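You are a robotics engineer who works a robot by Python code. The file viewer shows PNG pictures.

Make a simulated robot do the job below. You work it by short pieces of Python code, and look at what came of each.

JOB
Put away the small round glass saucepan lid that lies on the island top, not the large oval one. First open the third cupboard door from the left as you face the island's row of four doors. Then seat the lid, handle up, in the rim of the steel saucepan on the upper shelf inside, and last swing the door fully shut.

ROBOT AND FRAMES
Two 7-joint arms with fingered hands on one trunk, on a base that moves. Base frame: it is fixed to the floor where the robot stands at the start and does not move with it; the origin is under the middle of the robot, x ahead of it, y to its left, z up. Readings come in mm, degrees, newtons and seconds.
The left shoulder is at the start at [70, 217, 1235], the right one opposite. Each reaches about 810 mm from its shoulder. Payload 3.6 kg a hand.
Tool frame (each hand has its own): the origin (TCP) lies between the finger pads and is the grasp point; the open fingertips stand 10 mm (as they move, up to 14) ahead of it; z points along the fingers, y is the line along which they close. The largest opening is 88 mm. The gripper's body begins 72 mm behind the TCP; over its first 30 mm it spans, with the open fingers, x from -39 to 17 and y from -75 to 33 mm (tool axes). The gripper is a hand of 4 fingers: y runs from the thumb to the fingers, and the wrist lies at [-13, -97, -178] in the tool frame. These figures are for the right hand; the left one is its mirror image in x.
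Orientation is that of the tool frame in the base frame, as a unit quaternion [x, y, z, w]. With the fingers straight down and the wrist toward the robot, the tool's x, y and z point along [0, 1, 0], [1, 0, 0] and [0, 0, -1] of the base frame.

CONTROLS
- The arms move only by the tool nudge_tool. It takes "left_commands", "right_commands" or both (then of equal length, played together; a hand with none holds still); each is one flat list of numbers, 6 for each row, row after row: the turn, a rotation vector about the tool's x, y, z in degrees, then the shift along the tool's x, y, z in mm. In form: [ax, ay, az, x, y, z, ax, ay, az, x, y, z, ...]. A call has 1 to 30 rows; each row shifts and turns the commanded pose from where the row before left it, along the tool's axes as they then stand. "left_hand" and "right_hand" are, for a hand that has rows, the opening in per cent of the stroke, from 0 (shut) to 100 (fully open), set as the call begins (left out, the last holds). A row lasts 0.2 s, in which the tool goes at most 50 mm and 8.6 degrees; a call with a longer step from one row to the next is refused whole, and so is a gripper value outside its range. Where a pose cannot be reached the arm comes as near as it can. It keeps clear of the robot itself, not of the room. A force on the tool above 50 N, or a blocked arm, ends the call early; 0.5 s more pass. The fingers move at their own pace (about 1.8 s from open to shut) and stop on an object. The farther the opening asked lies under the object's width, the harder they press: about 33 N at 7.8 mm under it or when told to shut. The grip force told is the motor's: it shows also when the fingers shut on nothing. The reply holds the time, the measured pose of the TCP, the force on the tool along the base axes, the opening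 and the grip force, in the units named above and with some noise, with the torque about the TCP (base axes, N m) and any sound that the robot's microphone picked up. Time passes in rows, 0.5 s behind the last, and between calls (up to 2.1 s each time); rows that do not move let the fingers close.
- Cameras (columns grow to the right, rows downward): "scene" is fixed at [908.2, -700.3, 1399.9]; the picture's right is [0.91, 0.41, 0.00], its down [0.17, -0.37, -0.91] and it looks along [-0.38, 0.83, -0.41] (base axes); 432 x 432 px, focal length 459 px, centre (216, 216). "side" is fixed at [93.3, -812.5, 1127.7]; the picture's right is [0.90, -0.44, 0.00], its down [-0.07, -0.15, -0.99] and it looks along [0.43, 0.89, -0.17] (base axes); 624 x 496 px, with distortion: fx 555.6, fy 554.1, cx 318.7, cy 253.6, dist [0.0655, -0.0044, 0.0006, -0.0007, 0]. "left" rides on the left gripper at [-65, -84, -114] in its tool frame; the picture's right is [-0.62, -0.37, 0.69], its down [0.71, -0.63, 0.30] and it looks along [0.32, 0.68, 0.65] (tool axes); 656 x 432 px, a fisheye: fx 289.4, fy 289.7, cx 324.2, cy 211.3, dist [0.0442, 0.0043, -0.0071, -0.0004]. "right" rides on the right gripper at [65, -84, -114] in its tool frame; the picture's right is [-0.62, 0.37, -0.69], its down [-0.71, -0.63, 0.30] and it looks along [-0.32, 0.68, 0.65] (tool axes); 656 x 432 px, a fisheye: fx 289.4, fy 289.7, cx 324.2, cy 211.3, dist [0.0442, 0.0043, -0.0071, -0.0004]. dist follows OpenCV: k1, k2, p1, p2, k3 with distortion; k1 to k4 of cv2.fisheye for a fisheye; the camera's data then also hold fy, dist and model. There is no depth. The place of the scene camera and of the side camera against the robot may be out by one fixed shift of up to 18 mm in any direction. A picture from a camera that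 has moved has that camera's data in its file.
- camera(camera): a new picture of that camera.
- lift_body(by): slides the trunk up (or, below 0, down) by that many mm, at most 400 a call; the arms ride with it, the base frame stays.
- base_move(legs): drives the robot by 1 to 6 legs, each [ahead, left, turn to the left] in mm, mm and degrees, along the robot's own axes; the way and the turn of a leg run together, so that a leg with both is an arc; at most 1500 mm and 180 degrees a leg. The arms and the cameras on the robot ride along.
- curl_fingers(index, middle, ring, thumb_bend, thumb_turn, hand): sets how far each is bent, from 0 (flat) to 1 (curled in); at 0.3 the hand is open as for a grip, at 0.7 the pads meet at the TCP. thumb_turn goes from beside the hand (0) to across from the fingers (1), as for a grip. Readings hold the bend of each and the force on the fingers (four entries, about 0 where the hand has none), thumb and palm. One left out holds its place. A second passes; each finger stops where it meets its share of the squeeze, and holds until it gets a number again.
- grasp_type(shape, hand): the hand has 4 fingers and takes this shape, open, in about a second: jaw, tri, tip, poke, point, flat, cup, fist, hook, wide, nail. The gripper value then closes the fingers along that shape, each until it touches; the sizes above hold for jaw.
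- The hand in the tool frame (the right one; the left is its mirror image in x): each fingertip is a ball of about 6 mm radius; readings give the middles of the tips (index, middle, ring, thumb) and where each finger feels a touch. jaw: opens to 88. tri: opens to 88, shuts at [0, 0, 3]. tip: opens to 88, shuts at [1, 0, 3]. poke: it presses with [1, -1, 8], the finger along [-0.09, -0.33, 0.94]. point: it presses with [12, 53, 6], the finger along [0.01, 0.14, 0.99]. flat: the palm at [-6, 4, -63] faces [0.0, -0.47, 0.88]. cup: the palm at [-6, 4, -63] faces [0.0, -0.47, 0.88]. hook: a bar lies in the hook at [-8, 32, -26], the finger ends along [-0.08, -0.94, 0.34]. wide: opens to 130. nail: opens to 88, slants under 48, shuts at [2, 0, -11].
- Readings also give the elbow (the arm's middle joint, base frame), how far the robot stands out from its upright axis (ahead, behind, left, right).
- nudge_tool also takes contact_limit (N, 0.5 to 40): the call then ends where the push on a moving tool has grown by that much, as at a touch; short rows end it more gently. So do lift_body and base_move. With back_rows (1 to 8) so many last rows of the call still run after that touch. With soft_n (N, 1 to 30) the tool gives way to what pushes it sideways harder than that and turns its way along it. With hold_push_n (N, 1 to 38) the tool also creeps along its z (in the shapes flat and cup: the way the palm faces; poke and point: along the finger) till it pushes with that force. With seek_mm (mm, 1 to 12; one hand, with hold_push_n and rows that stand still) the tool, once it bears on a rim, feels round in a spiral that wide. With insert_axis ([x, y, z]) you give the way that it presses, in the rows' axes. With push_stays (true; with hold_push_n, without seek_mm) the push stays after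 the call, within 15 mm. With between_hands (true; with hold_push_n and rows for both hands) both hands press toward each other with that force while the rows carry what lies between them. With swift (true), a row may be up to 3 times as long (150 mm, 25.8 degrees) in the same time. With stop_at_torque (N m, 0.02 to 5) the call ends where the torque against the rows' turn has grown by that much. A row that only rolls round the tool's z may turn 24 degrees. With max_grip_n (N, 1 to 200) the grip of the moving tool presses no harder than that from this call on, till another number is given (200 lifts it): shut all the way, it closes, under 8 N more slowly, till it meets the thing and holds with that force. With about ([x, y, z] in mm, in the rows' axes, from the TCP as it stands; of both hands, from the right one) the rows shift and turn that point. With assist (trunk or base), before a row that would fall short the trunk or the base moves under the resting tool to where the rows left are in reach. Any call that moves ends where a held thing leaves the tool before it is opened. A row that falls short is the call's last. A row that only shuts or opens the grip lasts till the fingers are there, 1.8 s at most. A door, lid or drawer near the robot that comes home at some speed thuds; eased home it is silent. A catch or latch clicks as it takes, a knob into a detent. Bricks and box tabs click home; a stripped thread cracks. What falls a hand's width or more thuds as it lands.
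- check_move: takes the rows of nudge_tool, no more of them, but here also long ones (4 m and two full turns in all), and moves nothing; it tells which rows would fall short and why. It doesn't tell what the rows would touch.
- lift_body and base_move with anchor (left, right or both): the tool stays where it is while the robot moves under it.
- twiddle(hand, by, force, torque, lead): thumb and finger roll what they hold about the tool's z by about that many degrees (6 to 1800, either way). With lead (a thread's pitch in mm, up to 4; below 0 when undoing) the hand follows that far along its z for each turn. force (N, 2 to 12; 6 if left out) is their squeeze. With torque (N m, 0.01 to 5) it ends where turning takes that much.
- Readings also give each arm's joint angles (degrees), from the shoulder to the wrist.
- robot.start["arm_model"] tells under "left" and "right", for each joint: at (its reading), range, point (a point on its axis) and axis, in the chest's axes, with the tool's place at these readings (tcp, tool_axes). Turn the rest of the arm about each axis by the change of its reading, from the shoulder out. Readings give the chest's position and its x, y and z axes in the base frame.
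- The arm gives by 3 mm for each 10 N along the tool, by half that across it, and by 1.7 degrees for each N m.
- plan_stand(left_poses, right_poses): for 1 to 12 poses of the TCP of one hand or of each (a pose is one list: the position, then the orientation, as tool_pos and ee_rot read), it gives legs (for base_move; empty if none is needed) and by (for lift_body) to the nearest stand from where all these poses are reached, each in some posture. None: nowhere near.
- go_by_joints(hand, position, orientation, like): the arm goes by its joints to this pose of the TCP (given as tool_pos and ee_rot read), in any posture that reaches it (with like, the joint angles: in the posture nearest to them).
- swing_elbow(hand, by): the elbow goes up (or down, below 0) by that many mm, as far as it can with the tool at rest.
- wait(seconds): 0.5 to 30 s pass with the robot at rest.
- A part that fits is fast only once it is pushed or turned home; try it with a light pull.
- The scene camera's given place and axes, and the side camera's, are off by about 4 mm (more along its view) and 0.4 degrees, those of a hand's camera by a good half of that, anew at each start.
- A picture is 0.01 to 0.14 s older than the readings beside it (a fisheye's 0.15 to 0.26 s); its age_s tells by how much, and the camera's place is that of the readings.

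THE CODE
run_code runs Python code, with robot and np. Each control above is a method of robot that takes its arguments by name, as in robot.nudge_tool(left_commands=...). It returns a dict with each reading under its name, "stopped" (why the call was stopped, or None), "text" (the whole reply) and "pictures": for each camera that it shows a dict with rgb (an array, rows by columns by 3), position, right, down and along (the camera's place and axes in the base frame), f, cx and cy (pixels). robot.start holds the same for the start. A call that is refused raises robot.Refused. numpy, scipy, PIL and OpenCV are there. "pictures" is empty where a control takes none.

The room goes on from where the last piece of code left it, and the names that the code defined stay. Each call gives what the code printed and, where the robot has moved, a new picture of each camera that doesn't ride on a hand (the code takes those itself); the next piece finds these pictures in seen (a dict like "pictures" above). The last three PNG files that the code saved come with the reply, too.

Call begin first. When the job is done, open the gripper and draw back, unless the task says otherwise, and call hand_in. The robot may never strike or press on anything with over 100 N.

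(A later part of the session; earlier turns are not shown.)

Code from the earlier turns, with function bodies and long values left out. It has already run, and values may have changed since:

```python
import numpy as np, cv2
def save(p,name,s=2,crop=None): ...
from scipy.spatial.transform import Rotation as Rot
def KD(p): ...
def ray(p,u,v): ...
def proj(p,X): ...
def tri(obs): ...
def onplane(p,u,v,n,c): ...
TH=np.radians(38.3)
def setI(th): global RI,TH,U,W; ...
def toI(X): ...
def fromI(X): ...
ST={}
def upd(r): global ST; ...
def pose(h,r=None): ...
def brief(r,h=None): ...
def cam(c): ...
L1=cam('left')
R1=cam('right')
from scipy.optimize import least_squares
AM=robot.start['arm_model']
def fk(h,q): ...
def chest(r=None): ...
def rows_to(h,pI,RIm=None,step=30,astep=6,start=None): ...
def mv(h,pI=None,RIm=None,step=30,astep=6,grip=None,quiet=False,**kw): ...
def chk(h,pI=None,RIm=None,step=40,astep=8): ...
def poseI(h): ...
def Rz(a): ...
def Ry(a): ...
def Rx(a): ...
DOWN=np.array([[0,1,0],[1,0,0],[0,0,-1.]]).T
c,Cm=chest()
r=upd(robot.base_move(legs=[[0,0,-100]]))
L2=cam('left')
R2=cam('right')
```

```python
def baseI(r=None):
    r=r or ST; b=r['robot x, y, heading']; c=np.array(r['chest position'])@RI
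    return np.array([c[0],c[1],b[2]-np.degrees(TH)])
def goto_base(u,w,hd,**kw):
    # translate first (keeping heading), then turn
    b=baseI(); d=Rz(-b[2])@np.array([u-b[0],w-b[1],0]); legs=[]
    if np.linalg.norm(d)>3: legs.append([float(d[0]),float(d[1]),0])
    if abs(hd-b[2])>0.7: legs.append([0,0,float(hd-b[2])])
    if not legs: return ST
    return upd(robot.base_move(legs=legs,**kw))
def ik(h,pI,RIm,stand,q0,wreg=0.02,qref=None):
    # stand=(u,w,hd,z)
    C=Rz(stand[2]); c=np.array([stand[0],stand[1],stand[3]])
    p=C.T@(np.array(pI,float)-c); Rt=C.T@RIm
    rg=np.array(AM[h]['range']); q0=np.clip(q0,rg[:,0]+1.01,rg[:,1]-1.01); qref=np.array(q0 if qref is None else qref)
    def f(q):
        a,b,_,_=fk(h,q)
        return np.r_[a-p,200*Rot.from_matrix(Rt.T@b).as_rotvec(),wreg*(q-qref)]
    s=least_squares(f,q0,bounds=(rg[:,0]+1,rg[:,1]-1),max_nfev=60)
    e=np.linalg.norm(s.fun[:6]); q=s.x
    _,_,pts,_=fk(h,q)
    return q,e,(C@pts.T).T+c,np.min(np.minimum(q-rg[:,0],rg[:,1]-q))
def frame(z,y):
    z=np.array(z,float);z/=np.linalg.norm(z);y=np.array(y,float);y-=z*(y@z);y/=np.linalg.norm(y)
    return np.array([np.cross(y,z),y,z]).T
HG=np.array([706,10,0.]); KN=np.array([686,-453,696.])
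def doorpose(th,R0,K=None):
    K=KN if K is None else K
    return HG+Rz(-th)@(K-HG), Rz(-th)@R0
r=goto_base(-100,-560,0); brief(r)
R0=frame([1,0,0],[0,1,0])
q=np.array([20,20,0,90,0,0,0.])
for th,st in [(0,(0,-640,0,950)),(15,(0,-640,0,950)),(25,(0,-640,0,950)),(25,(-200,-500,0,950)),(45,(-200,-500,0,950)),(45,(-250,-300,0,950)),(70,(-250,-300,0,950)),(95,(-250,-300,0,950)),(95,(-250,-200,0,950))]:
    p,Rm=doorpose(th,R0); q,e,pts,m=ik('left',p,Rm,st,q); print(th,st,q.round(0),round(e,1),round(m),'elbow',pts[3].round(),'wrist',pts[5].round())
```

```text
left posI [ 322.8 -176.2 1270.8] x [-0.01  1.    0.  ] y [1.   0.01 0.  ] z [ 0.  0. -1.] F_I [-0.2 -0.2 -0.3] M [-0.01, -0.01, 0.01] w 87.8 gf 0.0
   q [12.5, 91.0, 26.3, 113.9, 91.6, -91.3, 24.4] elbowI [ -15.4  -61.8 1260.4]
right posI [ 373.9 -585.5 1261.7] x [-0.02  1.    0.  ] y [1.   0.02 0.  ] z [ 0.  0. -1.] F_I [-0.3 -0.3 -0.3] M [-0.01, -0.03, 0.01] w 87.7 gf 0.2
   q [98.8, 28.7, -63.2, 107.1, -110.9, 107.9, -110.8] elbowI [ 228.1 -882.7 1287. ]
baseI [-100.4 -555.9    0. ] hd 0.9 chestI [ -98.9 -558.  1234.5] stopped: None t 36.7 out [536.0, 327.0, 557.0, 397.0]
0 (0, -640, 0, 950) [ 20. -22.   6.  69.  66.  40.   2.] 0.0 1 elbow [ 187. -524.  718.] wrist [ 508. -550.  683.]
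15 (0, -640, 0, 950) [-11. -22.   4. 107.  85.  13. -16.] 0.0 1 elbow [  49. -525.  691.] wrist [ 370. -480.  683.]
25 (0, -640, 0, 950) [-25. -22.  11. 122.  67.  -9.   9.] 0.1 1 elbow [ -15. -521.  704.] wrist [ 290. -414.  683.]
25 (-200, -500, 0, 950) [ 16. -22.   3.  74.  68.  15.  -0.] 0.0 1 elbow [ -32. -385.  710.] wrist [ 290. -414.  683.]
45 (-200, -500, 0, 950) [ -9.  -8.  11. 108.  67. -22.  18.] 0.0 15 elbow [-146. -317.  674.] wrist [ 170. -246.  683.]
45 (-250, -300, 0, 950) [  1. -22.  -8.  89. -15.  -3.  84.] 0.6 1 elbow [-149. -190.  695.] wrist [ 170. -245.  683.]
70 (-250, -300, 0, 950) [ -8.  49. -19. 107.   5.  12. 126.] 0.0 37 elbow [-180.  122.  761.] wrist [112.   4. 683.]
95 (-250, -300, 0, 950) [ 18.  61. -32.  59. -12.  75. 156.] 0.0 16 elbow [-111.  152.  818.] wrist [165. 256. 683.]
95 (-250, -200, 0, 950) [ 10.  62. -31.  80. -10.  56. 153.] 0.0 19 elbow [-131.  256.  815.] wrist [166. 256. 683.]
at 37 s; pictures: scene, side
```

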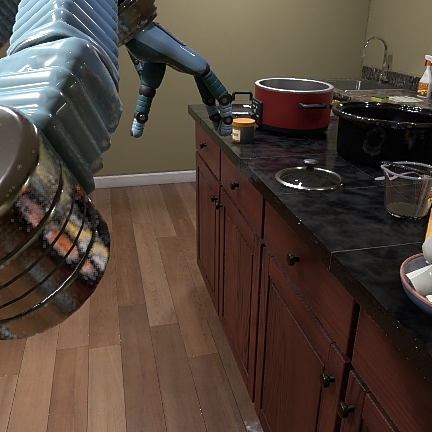

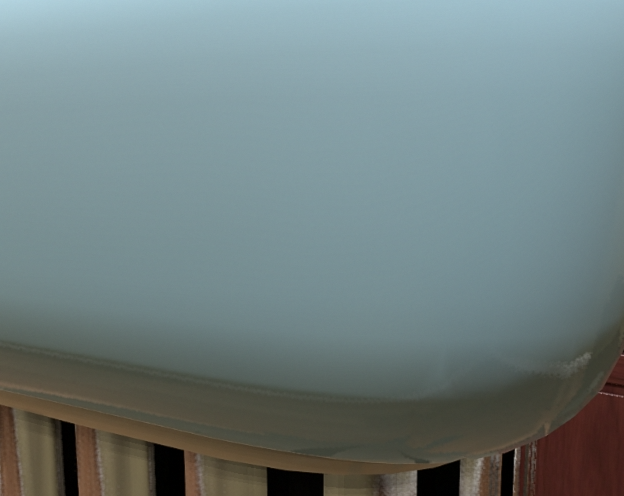

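```python
import time
t0=time.time()
for name,R0,qs in [('hs',frame([1,0,0],[0,1,0]),[20,10,0,90,0,0,70]),('yup',frame([1,0,0],[0,0,1]),[20,10,0,90,0,0,160]),('yup2',frame([1,0,0],[0,0,1]),[20,10,0,90,80,0,70]),('ydown',frame([1,0,0],[0,0,-1]),[20,10,0,90,0,0,-20])]:
    print(name); q=np.array(qs,float); z=950 if name!='ydown' else 1050
    if name[:3]=='yup': z=800
    for th,st in [(0,(-20,-700,0,z)),(15,(-20,-700,0,z)),(15,(-160,-620,0,z)),(35,(-160,-620,0,z)),(35,(-270,-450,0,z)),(60,(-270,-450,0,z)),(60,(-290,-250,0,z)),(95,(-290,-250,0,z))]:
        p,Rm=doorpose(th,R0); q,e,pts,m=ik('left',p,Rm,st,q,qref=np.r_[q[0],25,q[2:]],wreg=0.03); print(th,st,q.round(0),round(e,1),round(m),'elbow',pts[3].round(),'wrist',pts[5].round())
print(time.time()-t0)
```

```text
hs
0 (-20, -700, 0, 950) [ 26. -22.  19.  66.  57.  30.   7.] 0.1 1 elbow [ 188. -578.  728.] wrist [ 508. -550.  683.]
15 (-20, -700, 0, 950) [ -6.   9.  -5. 104. 110.  30. -14.] 0.1 32 elbow [  48. -444.  674.] wrist [ 370. -480.  683.]
15 (-160, -620, 0, 950) [ 26.   2. -17.  65.  99.  37.   0.] 0.0 25 elbow [  57. -402.  713.] wrist [ 370. -480.  683.]
35 (-160, -620, 0, 950) [ -5.  40. -17. 104. 117.  24.  10.] 0.0 40 elbow [ -81. -233.  730.] wrist [ 223. -335.  683.]
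35 (-270, -450, 0, 950) [ 22.   8. -28.  76. 110.  27.  -4.] 0.0 31 elbow [ -75. -208.  702.] wrist [ 223. -335.  683.]
60 (-270, -450, 0, 950) [ -7.  33.  -2.  98. 127. -17.  -4.] 0.0 37 elbow [-200.  -83.  715.] wrist [122. -99. 683.]
60 (-290, -250, 0, 950) [ -2.  -8.  -5.  98.  64. -21.  19.] 0.1 15 elbow [-201.  -75.  675.] wrist [122. -99. 683.]
95 (-290, -250, 0, 950) [ 19.  28.  16.  59. 110. -85.  -3.] 0.1 30 elbow [-117.  104.  730.] wrist [165. 256. 683.]
yup
0 (-20, -700, 0, 800) [ 26.  -9.  18.  79. -42.  29.  32.] 0.1 14 elbow [ 195. -518.  565.] wrist [ 508. -440.  599.]
15 (-20, -700, 0, 800) [  1.  12.  10. 104. -27.  28.  50.] 0.0 35 elbow [  85. -418.  531.] wrist [ 398. -374.  599.]
15 (-160, -620, 0, 800) [ 31.   2.   3.  69. -28.  32.  36.] 0.0 25 elbow [  76. -394.  576.] wrist [ 398. -374.  599.]
35 (-160, -620, 0, 800) [  6.  30.   3.  94. -15.  42.  60.] 0.0 50 elbow [ -36. -264.  565.] wrist [ 286. -245.  599.]
35 (-270, -450, 0, 800) [ 31.   7. -12.  70. -25.  37.  47.] 0.0 30 elbow [ -35. -205.  577.] wrist [ 286. -245.  599.]
60 (-270, -450, 0, 800) [ 18.  39.  -9.  79. -11.  64.  74.] 0.0 51 elbow [-107.  -63.  600.] wrist [217. -44. 599.]
60 (-290, -250, 0, 800) [ 23.  18. -21.  85. -23.  46.  66.] 0.0 41 elbow [-93.  45. 565.] wrist [217. -44. 599.]
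95 (-290, -250, 0, 800) [ 54.  38. -38.  30.  -1. 114.  94.] 6.1 1 elbow [-23. 126. 683.] wrist [267. 245. 601.]
yup2
0 (-20, -700, 0, 800) [ 24.  14.  -8.  79.  25.  26. -11.] 0.0 37 elbow [ 186. -420.  565.] wrist [ 508. -440.  599.]
15 (-20, -700, 0, 800) [  0.  37.  -5. 104.  33.  29.   5.] 0.0 40 elbow [  80. -320.  576.] wrist [ 398. -374.  599.]
15 (-160, -620, 0, 800) [ 33.  19. -21.  69.  22.  32.   6.] 0.0 42 elbow [  79. -322.  594.] wrist [ 398. -374.  599.]
35 (-160, -620, 0, 800) [ 10.  52. -19.  94.  29.  44.  31.] 0.0 50 elbow [ -32. -189.  631.] wrist [ 286. -246.  599.]
35 (-270, -450, 0, 800) [ 36.  21. -32.  70.  14.  36.  26.] 0.0 44 elbow [ -24. -148.  602.] wrist [ 286. -246.  599.]
60 (-270, -450, 0, 800) [ 27.  55. -34.  79.  17.  65.  58.] 0.0 50 elbow [-101.  -16.  656.] wrist [217. -44. 599.]
60 (-290, -250, 0, 800) [ 30.  31. -38.  85.   5.  44.  48.] 0.0 54 elbow [-76.  95. 599.] wrist [217. -44. 599.]
95 (-290, -250, 0, 800) [ 54.  39. -40.  30.   0. 114.  94.] 6.1 1 elbow [-23. 126. 684.] wrist [267. 245. 601.]
ydown
0 (-20, -700, 0, 1050) [  45.   37.  -64.   70.   14.  -34. -122.] 0.1 50 elbow [ 227. -337.  892.] wrist [ 508. -466.  793.]
15 (-20, -700, 0, 1050) [  33.   63.  -66.   99.   14.  -23. -122.] 0.0 45 elbow [ 141. -247.  932.] wrist [ 392. -398.  793.]
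15 (-160, -620, 0, 1050) [  54.   33.  -74.   61.   35.  -22. -143.] 0.1 29 elbow [ 114. -277.  908.] wrist [ 392. -398.  793.]
35 (-160, -620, 0, 1050) [  76.   64. -117.   91.   31.    4. -132.] 0.1 30 elbow [  46. -164. 1002.] wrist [ 271. -266.  793.]
35 (-270, -450, 0, 1050) [  76.   29. -116.   65.   39.   -4. -125.] 0.0 31 elbow [  45. -123.  977.] wrist [ 271. -266.  793.]
60 (-270, -450, 0, 1050) [  91.   54. -141.   78.   19.   33. -124.] 0.0 6 elbow [ -23.  -19. 1030.] wrist [195. -56. 793.]
60 (-290, -250, 0, 1050) [  84.   35. -128.   83.   26.    9. -123.] 0.0 19 elbow [  17.  108. 1008.] wrist [195. -56. 793.]
95 (-290, -250, 0, 1050) [  67.   32. -140.   13.   12.   93. -133.] 1.5 7 elbow [ -3. 100. 936.] wrist [248. 248. 794.]
6.2326178550720215
at 37 s; pictures: none, as the robot has not moved
```

```python
def gbj(h,pI,RIm,like=None):
    a=dict(hand=h,position=[float(x) for x in fromI(pI)],orientation=[float(x) for x in Rot.from_matrix(RI@RIm).as_quat()])
    if like is not None: a['like']=[float(x) for x in like]
    r=upd(robot.go_by_joints(**a)); brief(r,h); return r
def stand():
    b=baseI(); return (b[0],b[1],b[2],ST['chest position'][2])
RH=frame([1,0,0],[0,1,0])
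tp=np.array([400,-231,981.])
q,e,pts,m=ik('left',tp,RH,stand(),np.array([-10,20,0,105,100,30,-10.]),qref=[-10,20,0,105,100,30,-10.]); print(q,e,m)
gbj('left',tp,RH,like=q)
r=goto_base(-20,-780,0)
r=upd(robot.lift_body(by=-285)); brief(r)
L3=cam('left');R3=cam('right'); save(L3,'l.png',1.5); save(R3,'r.png',1.5)
```

```text
[-20.32572444   7.54117604  -2.30750348 116.2196767  102.39772928
  41.79238102  -8.18306427] 0.002695457165494362 27.78032329690882
left posI [ 399.4 -231.   981.1] x [-0. -0. -1.] y [-0.  1. -0.] z [ 1.  0. -0.] F_I [0.7 0.6 0.6] M [-0.03, -0.01, -0.01] w 87.8 gf 0.1
   q [-12.8, 39.6, -21.8, 116.1, 118.5, 68.7, 3.7] elbowI [ -56.9 -173.  1013.7]
baseI [-100.4 -555.9    0. ] hd 0.9 chestI [ -99.3 -558.3 1234.3] stopped: None t 40.9 out [536.0, 327.0, 463.0, 397.0]
left posI [ 484.1 -462.2  696.9] x [-0. -0. -1.] y [ 0.01  1.   -0.  ] z [ 1.   -0.01 -0.  ] F_I [-0.   0.6  0. ] M [-0.01, -0.01, -0.01] w 87.8 gf 0.1
   q [-12.9, 39.5, -21.8, 116.1, 118.4, 68.7, 3.7] elbowI [  26.4 -397.7  729.1]
right posI [ 451.3 -814.1  978.6] x [-0.  1.  0.] y [1. 0. 0.] z [ 0.  0. -1.] F_I [-0.6  0.2 -0.3] M [-0.01, -0.01, 0.01] w 87.7 gf 0.1
   q [98.8, 28.8, -63.3, 107.1, -110.8, 107.8, -110.8] elbowI [  300.1 -1108.   1001.9]
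baseI [ -17.5 -782.9    0. ] hd 0.1 chestI [ -19.4 -780.7  949.9] stopped: None t 49.4 out [536.0, 329.0, 462.0, 398.0]
at 49 s; pictures: scene, side, l.png, r.png
```

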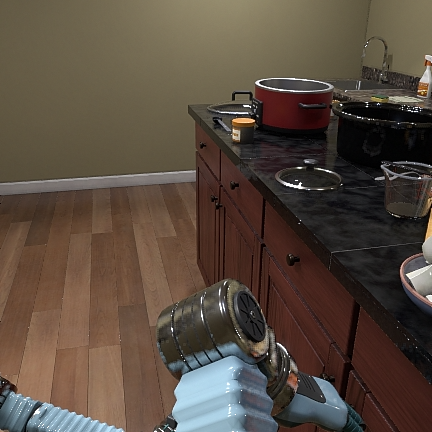

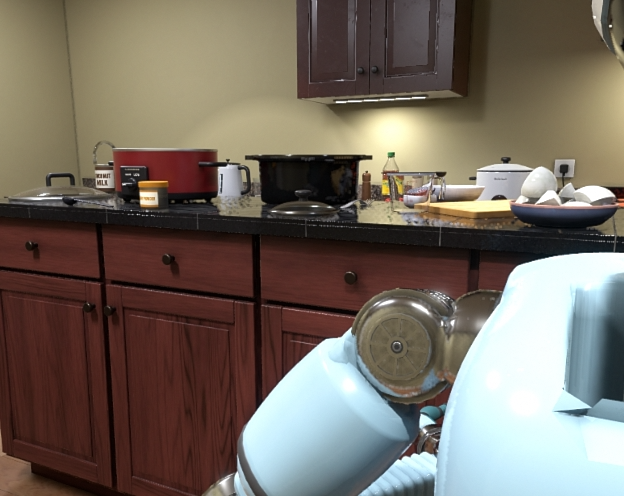

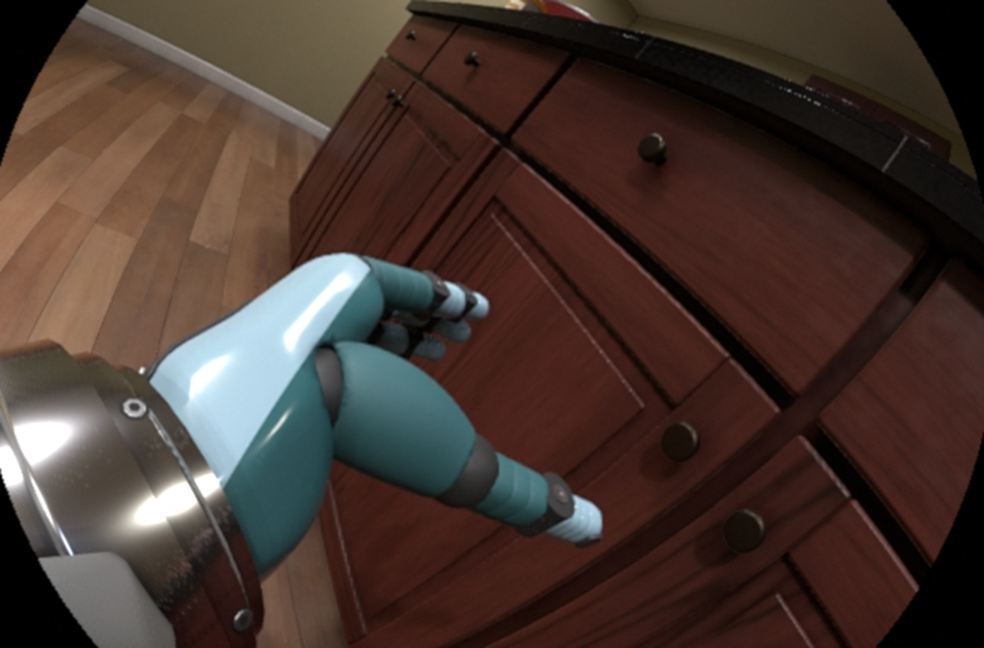

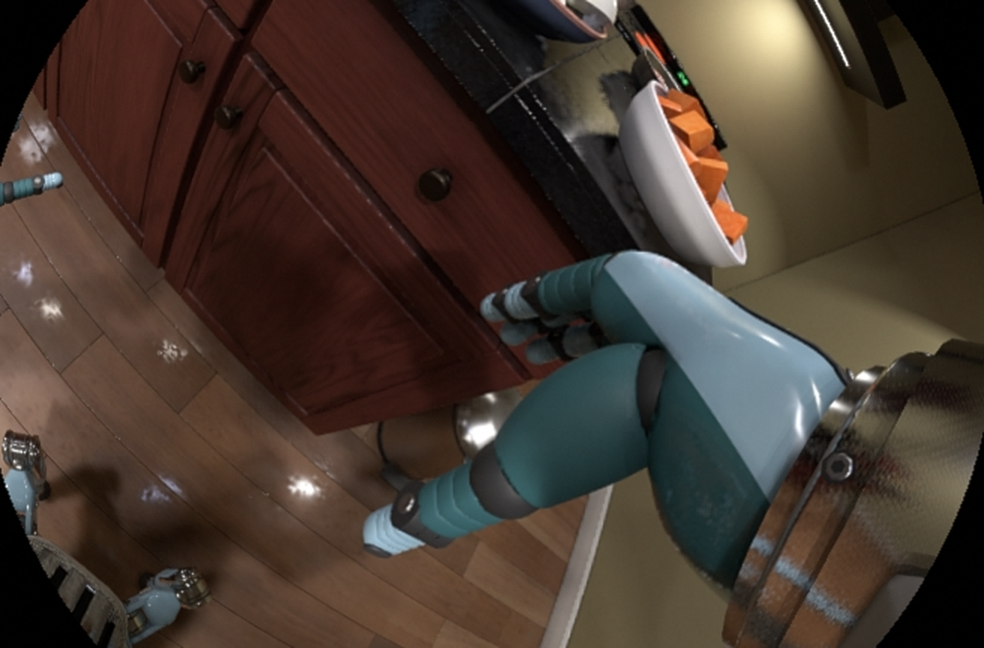

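```python
mv('left',[560,-400,740],RH); L4=cam('left')
mv('left',[620,-453,696],RH); L5=cam('left')
save(L4,'l4.png',2); save(L5,'l5.png',2)
for p in (L3,L4,L5): print(proj(p,fromI(KN)))
```

```text
left posI [ 560.8 -399.5  740.1] x [ 0. -0. -1.] y [ 0.01  1.   -0.  ] z [ 1.   -0.01  0.  ] F_I [-0.2  0.3  0.5] M [-0.01, -0.06, 0.0] w 87.8 gf 0.0
   q [-0.1, 41.0, -15.9, 106.7, 130.7, 59.3, -2.8] elbowI [  78.9 -385.2  734.6]
baseI [ -17.5 -782.9    0. ] hd 0.1 chestI [ -19.4 -780.8  949.8] stopped: None t 50.7 out [593.0, 329.0, 469.0, 398.0]
left posI [ 621.3 -452.   695.3] x [ 0. -0. -1.] y [-0.  1. -0.] z [1. 0. 0.] F_I [-0.2 -0.2 -0.5] M [0.01, 0.01, 0.02] w 87.8 gf 0.0
   q [14.6, 27.9, -26.6, 87.3, 120.6, 59.0, 1.3] elbowI [ 137.5 -444.1  714.1]
baseI [ -17.5 -782.8    0. ] hd 0.1 chestI [ -19.4 -780.6  949.4] stopped: None t 52.0 out [652.0, 329.0, 410.0, 397.0]
[[454.44453769 287.23899513]]
[[429.2642481  367.20997874]]
[[402.55982033 280.42484929]]
at 52 s; pictures: scene, side, l4.png, l5.png
```

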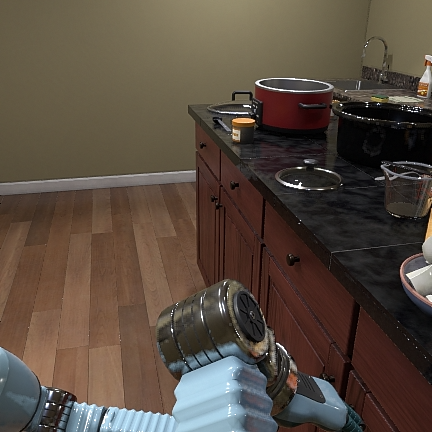

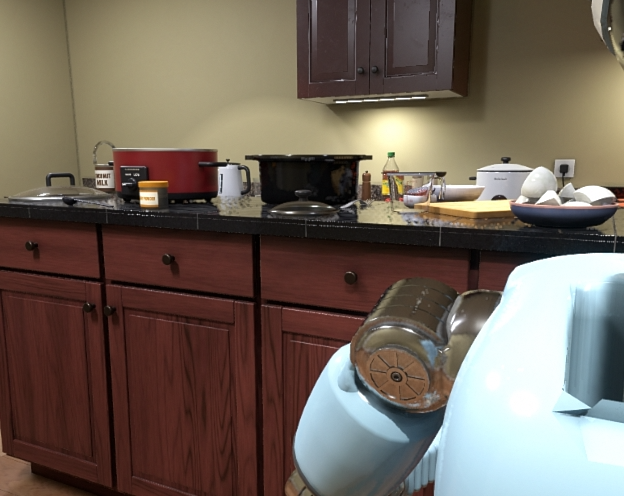

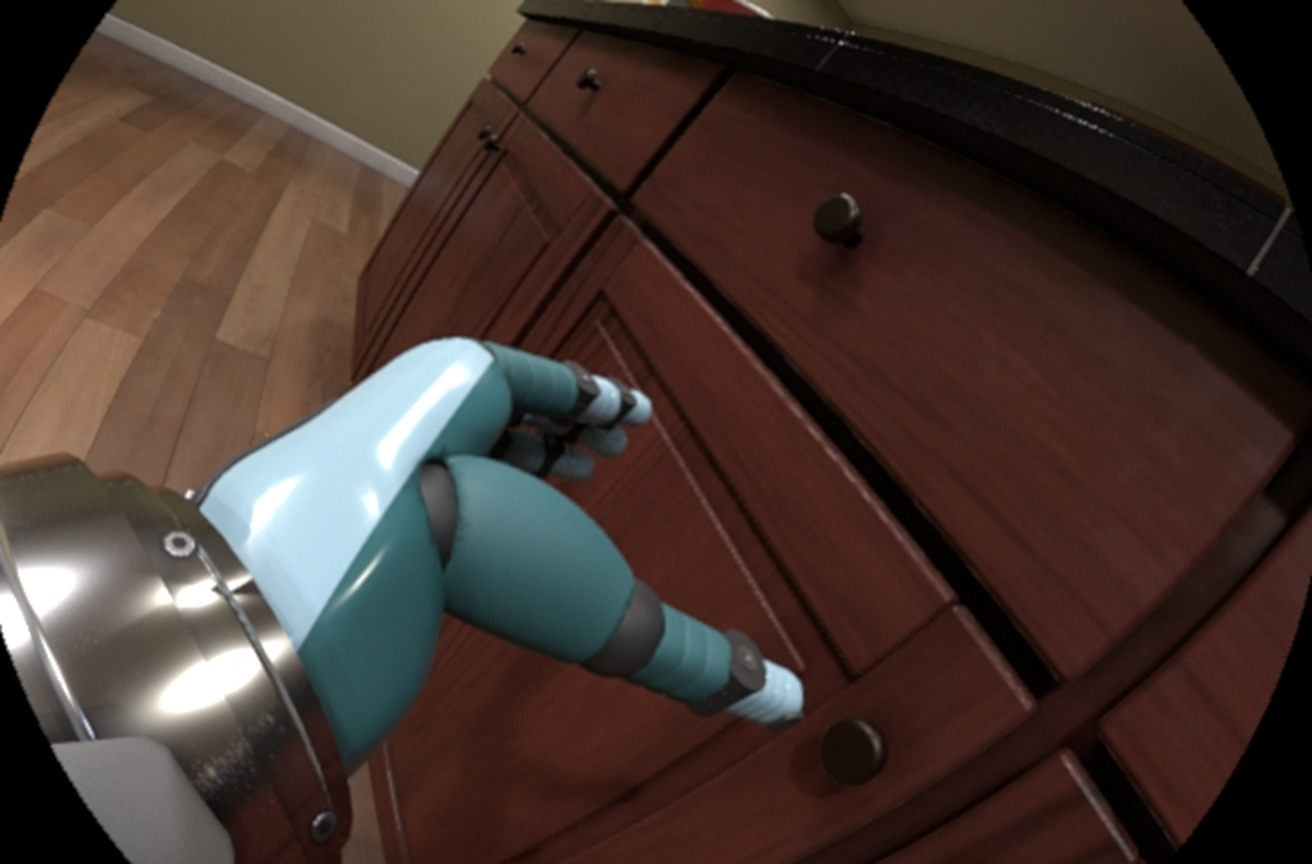

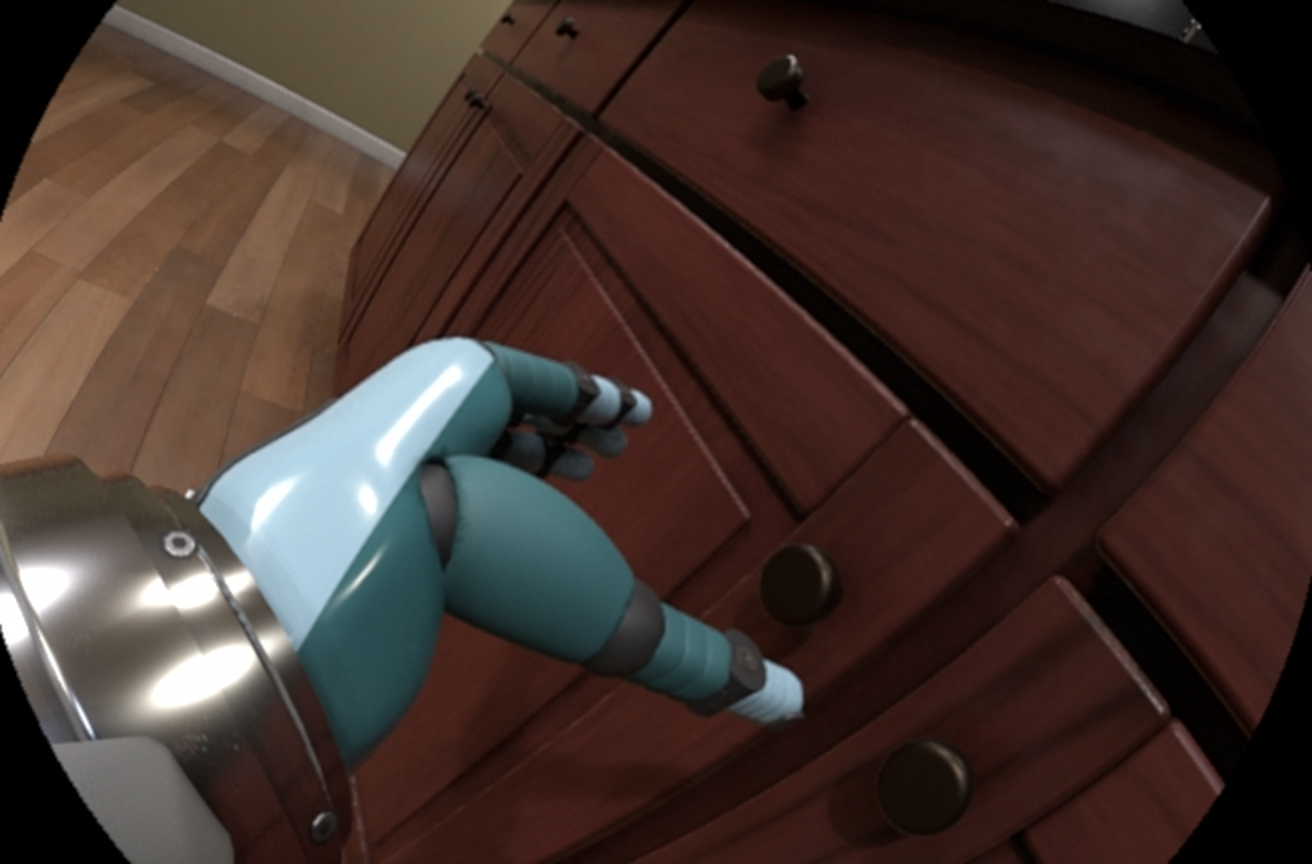

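```python
def T(name,obs):
    X,e=tri(obs); print(name,toI(X),e); return toI(X)
T('knob3 face',[(L3,678/1.5,442/1.5),(L4,850/2,752/2),(L5,794/2,586/2),(R3,187/1.5,71/1.5)])
T('knob3 face L only',[(L3,678/1.5,442/1.5),(L4,850/2,752/2),(L5,794/2,586/2)])
T('knob4 face',[(L3,743/1.5,532/1.5),(L5,921/2,789/2),(R3,224/1.5,117/1.5)])
T('drawer3 knob',[(L3,651/1.5,149/1.5),(L4,833/2,218/2),(L5,775/2,78/2)])
T('door TR',[(L3,779/1.5,411/1.5),(L4,1032/2,707/2),(L5,1014/2,526/2)])
T('door stile',[(L3,728/1.5,358/1.5),(L4,956/2,602/2),(L5,911/2,418/2)])
T('door TL',[(L3,503/1.5,149/1.5),(L4,620/2,214/2),(L5,586/2,132/2),(R1,323/1.5,283/1.5)][:3])
T('door TL w/ R1',[(L3,503/1.5,149/1.5),(L4,620/2,214/2),(L5,586/2,132/2),(R1,291/1.5,317/1.5)])
T('door4 TL',[(L3,801/1.5,436/1.5),(L4,1066/2,752/2),(L5,1060/2,578/2)])
T('drawer BR',[(L3,795/1.5,395/1.5),(L4,1064/2,680/2),(L5,1050/2,490/2)])
a=onplane(L5,794/2,546/2,U,681);b=onplane(L5,794/2,626/2,U,681);print(np.linalg.norm(a-b))
```

```text
knob3 face [ 678.8 -458.6  691. ] [1.1, 0.9, 2.0, 2.3]
knob3 face L only [ 685.5 -457.7  688.4] [0.5, 0.4, 0.8]
knob4 face [ 676.6 -537.5  691.4] [0.8, 0.8, 1.4]
drawer3 knob [ 683.6 -242.4  850.2] [1.5, 1.4, 1.1]
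door TR [ 714.7 -485.7  756.8] [0.7, 0.3, 0.6]
door stile [ 715.  -427.2  756.3] [0.5, 1.1, 0.5]
door TL [708.1  -1.8 755.3] [1.4, 1.9, 1.0]
door TL w/ R1 [712.6   9.1 754.5] [2.9, 1.9, 1.0, 3.1]
door4 TL [ 715.8 -510.1  757. ] [0.6, 0.0, 0.6]
drawer BR [ 716.6 -485.1  773.8] [0.3, 0.2, 0.3]
27.728324868264153
at 52 s; pictures: none, as the robot has not moved
```

```python
mv('left',[660,-458,691],RH,grip=62,step=15)
r=mv('left',[694,-458,691],RH,step=4,contact_limit=4)
print(r['left_fingertips'],r['left_finger forces'])
L6=cam('left'); save(L6,'l.png',2)
```

```text
left posI [ 659.5 -457.1  690.5] x [ 0. -0. -1.] y [-0.  1. -0.] z [1. 0. 0.] F_I [ 0.5 -0.2  0.3] M [0.02, 0.0, -0.01] w 53.3 gf 0.0
   q [22.2, 23.4, -28.0, 76.0, 118.3, 55.9, 3.4] elbowI [ 172.  -466.9  718.2]
baseI [ -17.5 -782.8    0. ] hd 0.1 chestI [ -19.3 -780.7  949.4] stopped: None t 53.0 out [691.0, 329.0, 388.0, 397.0]
left posI [ 693.6 -459.5  690.6] x [ 0.    0.01 -1.  ] y [-0.    1.    0.01] z [1. 0. 0.] F_I [ 0.  0. -1.] M [0.0, 0.0, -0.04] w 54.1 gf 0.1
   q [29.8, 19.4, -29.1, 64.3, 115.4, 52.9, 6.4] elbowI [ 206.  -486.1  730.1]
baseI [ -17.5 -782.9    0. ] hd 0.1 chestI [ -19.4 -780.6  949.4] stopped: None t 55.3 out [725.0, 329.0, 379.0, 397.0]
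[[-4.6, 33.4, 2.7], [9.2, 32.8, 3.0], [23.5, 34.0, 0.3], [0.5, -34.6, 1.7]] [0.0, 0.0, 0.0, 0.2, 0.1, 0.0]
at 55 s; pictures: scene, side, l.png
```

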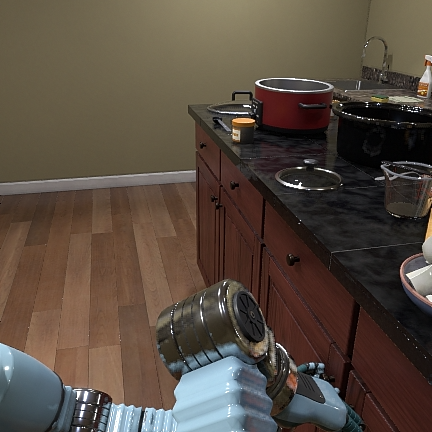

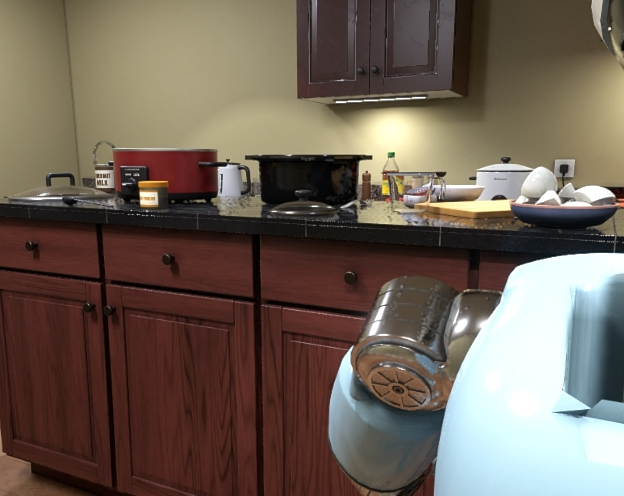

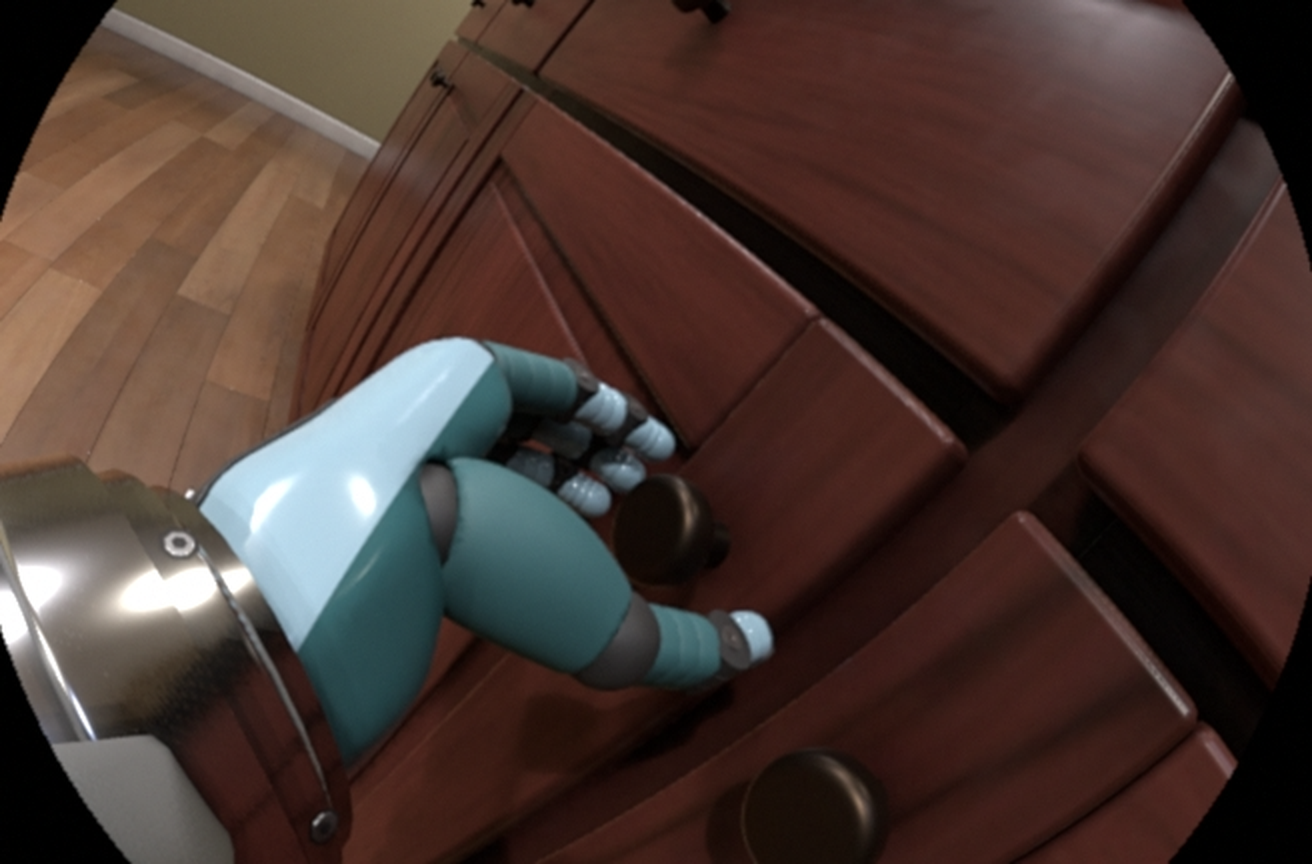

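```python
p,Rm=pose('left')
tips=(Rm@np.array(ST['left_fingertips']).T).T+p
print(proj(L6,tips)*2)
T('knob3',[(L3,678/1.5,442/1.5),(L4,850/2,752/2),(L5,794/2,586/2),(L6,652/2,529/2)])
T('door TR',[(L3,779/1.5,411/1.5),(L4,1032/2,707/2),(L5,1014/2,526/2),(L6,961/2,455/2)])
r=upd(robot.nudge_tool(left_commands=[0]*6*8,left_hand=0,max_grip_n=25)); brief(r,'left')
print(r['text'])
L7=cam('left'); save(L7,'l.png',2)
```

```text
[[651.56846303 436.13063835]
 [625.37214968 468.89425034]
 [590.95427334 494.7173102 ]
 [742.11878524 636.19588427]]
knob3 [ 687.2 -457.5  687.4] [1.1, 0.5, 0.6, 1.3]
door TR [ 723.9 -485.   755.6] [1.9, 1.1, 1.2, 2.0]
left posI [ 694.6 -461.4  691.2] x [-0.    0.01 -1.  ] y [-0.    1.    0.01] z [ 1.  0. -0.] F_I [ 3.7 -1.4  1.8] M [-0.05, 0.23, 0.18] w 13.9 gf 24.4
   q [30.1, 19.1, -29.1, 64.0, 115.5, 53.1, 5.9] elbowI [ 207.4 -486.4  731.6]
baseI [ -17.5 -782.9    0. ] hd 0.1 chestI [ -18.9 -781.   949.4] stopped: None t 58.4 out [726.0, 329.0, 373.0, 398.0]
clock: 58.4
left_tool_pos: [831.1, 68.4, 691.2]
left_ee_rot: [-0.23, 0.67, 0.237, 0.665]
left_wrist_force: [3.8, 1.2, 1.8]
left_mean force: [1.39, 0.72, 0.29]
left_moment: [-0.05, 0.23, 0.18]
left_gripper_width: 13.9
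left_grip_force: 24.4
left_shape: jaw
left_bend: [0.66, 0.68, 0.69, 0.62, 1.0]
left_finger forces: [17.8, 12.8, 0.1, 0.1, 23.0, 0.0]
left_fingertips: [[-3.9, 12.1, 1.8], [9.6, 10.2, 2.1], [23.1, 7.0, 0.1], [-1.5, -12.0, 0.9]]
left_touch: [[-3.0, 14.9, -5.6], [5.5, 7.0, 7.3], -, [0.1, -13.6, -8.0]]
left_joint angles: [30.1, 19.1, -29.1, 64.0, 115.5, 53.1, 5.9]
left_elbow: [464.2, -253.2, 731.6]
right_tool_pos: [861.6, -359.1, 977.1]
right_ee_rot: [0.436, 0.9, -0.001, 0.0]
right_wrist_force: [-0.5, -0.8, 0.4]
right_mean force: [0.09, -0.03, 0.01]
right_moment: [0.0, -0.01, 0.0]
right_gripper_width: 87.7
right_grip_force: 0.1
right_shape: jaw
right_bend: [0.3, 0.3, 0.3, 0.3, 0.97]
right_finger forces: [0.1, 0.1, 0.0, 0.0, 0.1, 0.0]
right_fingertips: [[4.1, 49.7, 2.4], [-8.6, 48.7, 2.8], [-23.5, 50.1, 0.1], [0.2, -49.5, 0.1]]
right_joint angles: [98.8, 28.7, -63.3, 107.1, -110.8, 107.8, -110.7]
right_elbow: [922.2, -683.5, 1001.9]
left joints allow a turn about the tool's z of: [250.0, -60.0]
trunk travel left (down, up): [-440.0, 500.0]
robot x, y, heading: [471.5, -625.2, 38.4]
stands out: [726.0, 329.0, 373.0, 398.0]
chest position: [469.2, -624.6, 949.4]
chest axes: [[0.7836, 0.6212, -0.0004], [-0.6212, 0.7836, 0.0003], [0.0005, 0.0, 1.0]]
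at 58 s; pictures: scene, side, l.png
```

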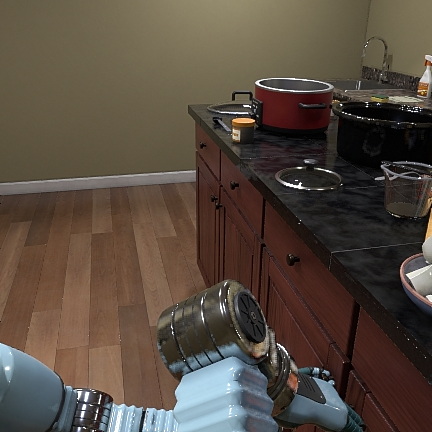

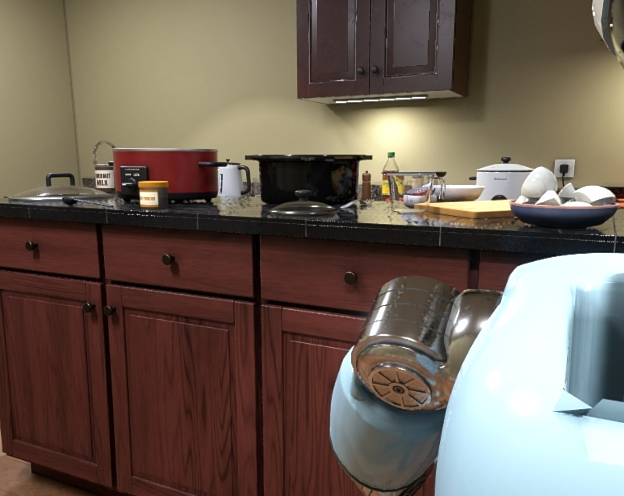

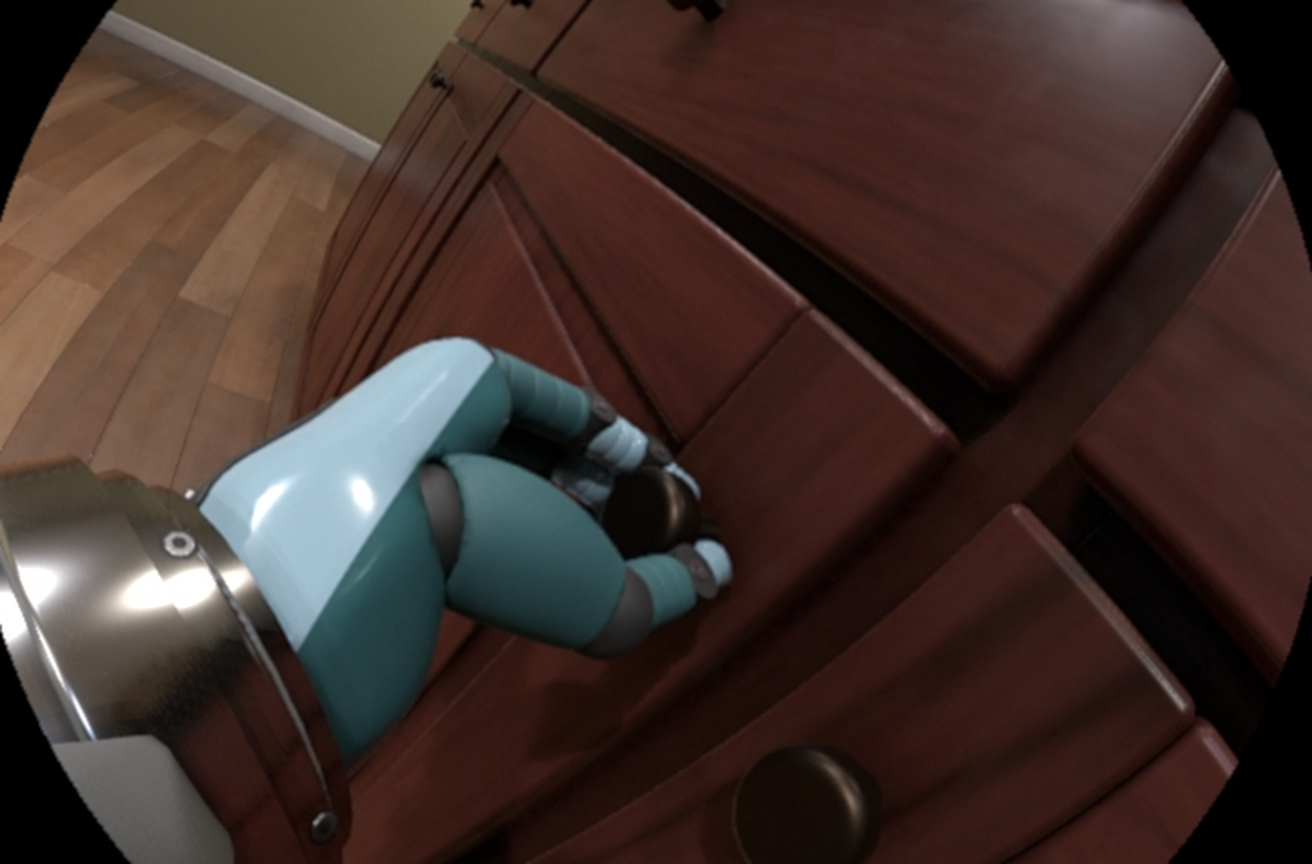

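```python
HG=np.array([712,8,0.])
K0,RK0=poseI('left')
def arc_rows(h,dth,n):
    p,Rm=poseI(h); rows=[]
    for i in range(n):
        Q=Rz(-dth/n); p2=HG+Q@(p-HG); R2=Q@Rm
        rows+=list(np.degrees(Rot.from_matrix(Rm.T@R2).as_rotvec()))+list(Rm.T@(p2-p)); p,Rm=p2,R2
    return [float(x) for x in rows]
def dang(h='left'):
    p,Rm=poseI(h); a=(p-HG)[:2]; b=(K0-HG)[:2]
    return round(float(np.degrees(np.arctan2(a[0]*b[1]-a[1]*b[0],a@b))),1),round(float(np.linalg.norm(a)),1)
def arc(dth,n,h='left',**kw):
    r=upd(robot.nudge_tool(**{h+'_commands':arc_rows(h,dth,n)},**kw)); brief(r,h); print('door',dang(h),r[h+'_finger forces']); return r
r=arc(4,12,soft_n=8)
print(r['text'].split('\n')[-3:])
L8=cam('left'); save(L8,'l.png',1.5)
```

```text
left posI [ 660.7 -457.7  692.7] x [-0.    0.01 -1.  ] y [0.06 1.   0.01] z [ 1.   -0.06 -0.01] F_I [ 0.5 -2.6  0.7] M [-0.02, 0.15, 0.29] w 14.3 gf 24.9
   q [21.1, 25.0, -27.1, 77.1, 118.5, 51.4, 3.4] elbowI [ 164.4 -461.1  718.8]
baseI [ -17.5 -782.9    0. ] hd 0.1 chestI [ -19.7 -781.1  949.5] stopped: None t 61.2 out [692.0, 329.0, 395.0, 398.0]
door (4.2, 468.5) [16.8, 10.8, 0.0, 0.0, 24.0, 0.1]
['stands out: [692.0, 329.0, 395.0, 398.0]', 'chest position: [468.6, -625.2, 949.5]', 'chest axes: [[0.7837, 0.6212, 0.0006], [-0.6212, 0.7837, 0.0004], [-0.0002, -0.0007, 1.0]]']
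at 61 s; pictures: scene, side, l.png
```

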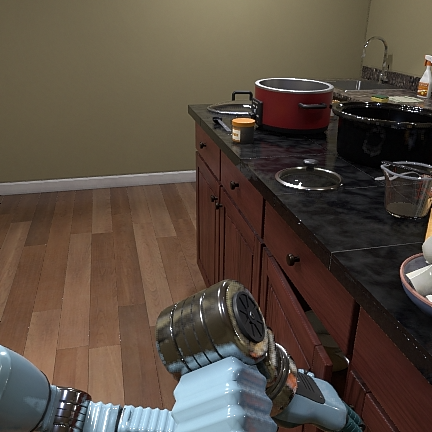

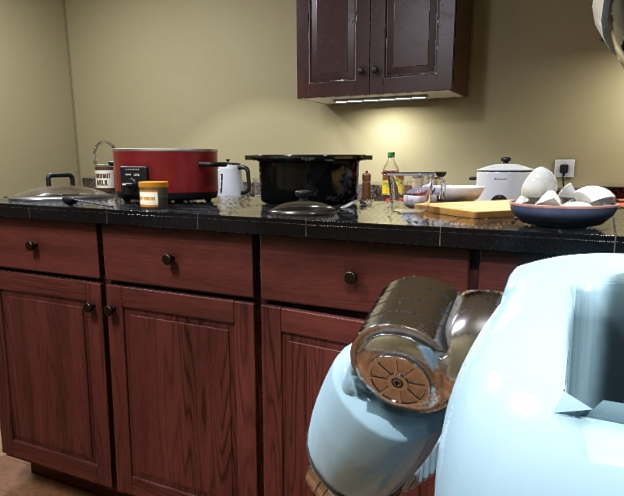

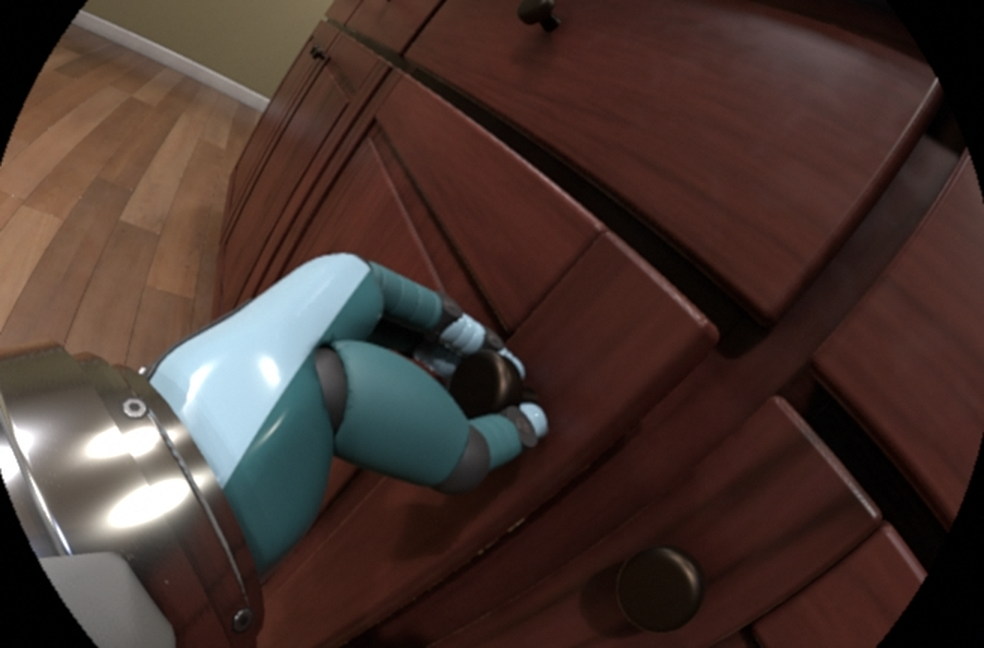

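```python
r=arc(15,15,soft_n=8)
r=goto_base(-170,-640,0,anchor='left'); brief(r,'left'); print(dang())
```

```text
left posI [ 540.7 -427.5  693.1] x [ 0.    0.01 -1.  ] y [0.32 0.95 0.01] z [ 0.95 -0.32 -0.  ] F_I [-1.9 -3.2  0.7] M [0.07, 0.1, 0.34] w 14.3 gf 25.2
   q [-10.3, 48.1, -15.5, 105.6, 120.0, 41.5, 15.2] elbowI [  46.  -360.3  755.9]
baseI [ -17.5 -782.9    0. ] hd 0.1 chestI [ -19.6 -780.9  949.4] stopped: None t 64.6 out [575.0, 329.0, 495.0, 398.0]
door (19.4, 468.0) [16.1, 10.2, 0.0, 0.1, 26.9, 0.0]
left posI [ 539.9 -429.   690.4] x [ 0.    0.01 -1.  ] y [0.32 0.95 0.01] z [ 0.95 -0.32 -0.  ] F_I [-1.6 -1.8  0.6] M [-0.01, 0.08, 0.24] w 13.7 gf 25.0
   q [26.5, 18.2, -32.7, 71.6, 114.6, 41.3, 4.5] elbowI [  39.1 -351.9  723.6]
baseI [-170.2 -638.8    0. ] hd -0.1 chestI [-171.7 -638.7  950.2] stopped: None t 69.7 out [725.0, 321.0, 372.0, 399.0]
(19.4, 469.6)
at 70 s; pictures: scene, side
```

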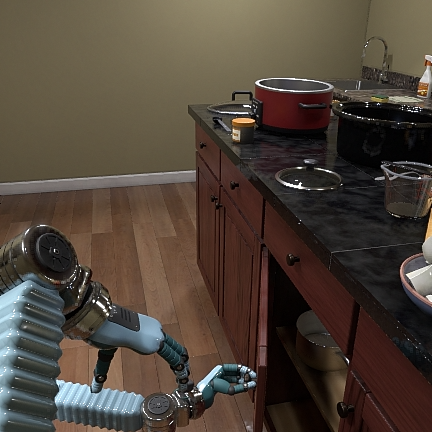

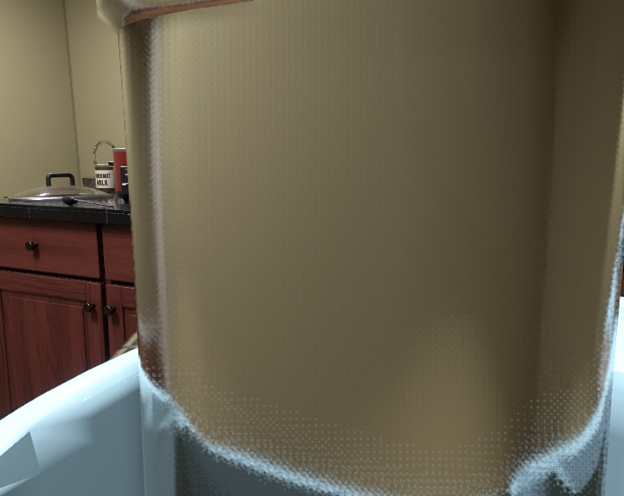

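```python
r=arc(19,18,soft_n=8)
if not r['stopped'] and r['left_gripper_width']>8:
    r=goto_base(-280,-470,0,anchor='left'); brief(r,'left'); print(dang())
    if not r['stopped']:
        r=arc(22,20,soft_n=8)
R9=cam('right'); save(R9,'r.png',1.5)
```

```text
left posI [ 407.7 -349.   692.7] x [ 0.    0.01 -1.  ] y [0.61 0.8  0.01] z [ 0.8  -0.61 -0.  ] F_I [-3.8 -2.5 -0.1] M [-0.05, 0.08, 0.3] w 13.8 gf 24.7
   q [-5.5, 47.7, -17.9, 101.8, 107.5, 22.8, 26.7] elbowI [ -91.7 -225.4  752.3]
baseI [-170. -639.    0.] hd -0.1 chestI [-171.5 -638.9  950.2] stopped: None t 73.9 out [598.0, 321.0, 492.0, 399.0]
door (38.3, 469.1) [15.7, 11.3, 0.0, 0.0, 30.8, 0.1]
left posI [ 409.  -349.9  692.7] x [ 0.    0.01 -1.  ] y [0.6  0.8  0.01] z [ 0.8  -0.6  -0.01] F_I [-1.9 -0.4  0.7] M [-0.02, 0.09, 0.38] w 13.9 gf 25.3
   q [23.5, 19.3, -35.7, 78.2, 115.0, 28.1, 3.6] elbowI [ -82.2 -181.7  715.8]
baseI [-279.8 -471.2    0. ] hd 0.1 chestI [-280.1 -473.3  950.6] stopped: None t 79.0 out [708.0, 323.0, 373.0, 399.0]
(38.1, 468.9)
left posI [ 295.6 -209.4  691. ] x [ 0.    0.01 -1.  ] y [0.85 0.52 0.01] z [ 0.52 -0.85 -0.01] F_I [-5.7 -2.1  3.1] M [0.04, 0.09, 0.16] w 13.9 gf 24.8
   q [13.2, 63.6, -42.6, 94.1, 64.0, 23.1, 85.5] elbowI [-158.1  -17.2  817.6]
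baseI [-279.7 -471.1    0. ] hd 0.1 chestI [-280.6 -473.5  950.6] stopped: None t 83.4 out [603.0, 323.0, 528.0, 399.0]
door (60.3, 469.7) [14.9, 10.3, 0.0, 0.1, 36.5, 0.1]
at 83 s; pictures: scene, side, r.png
```

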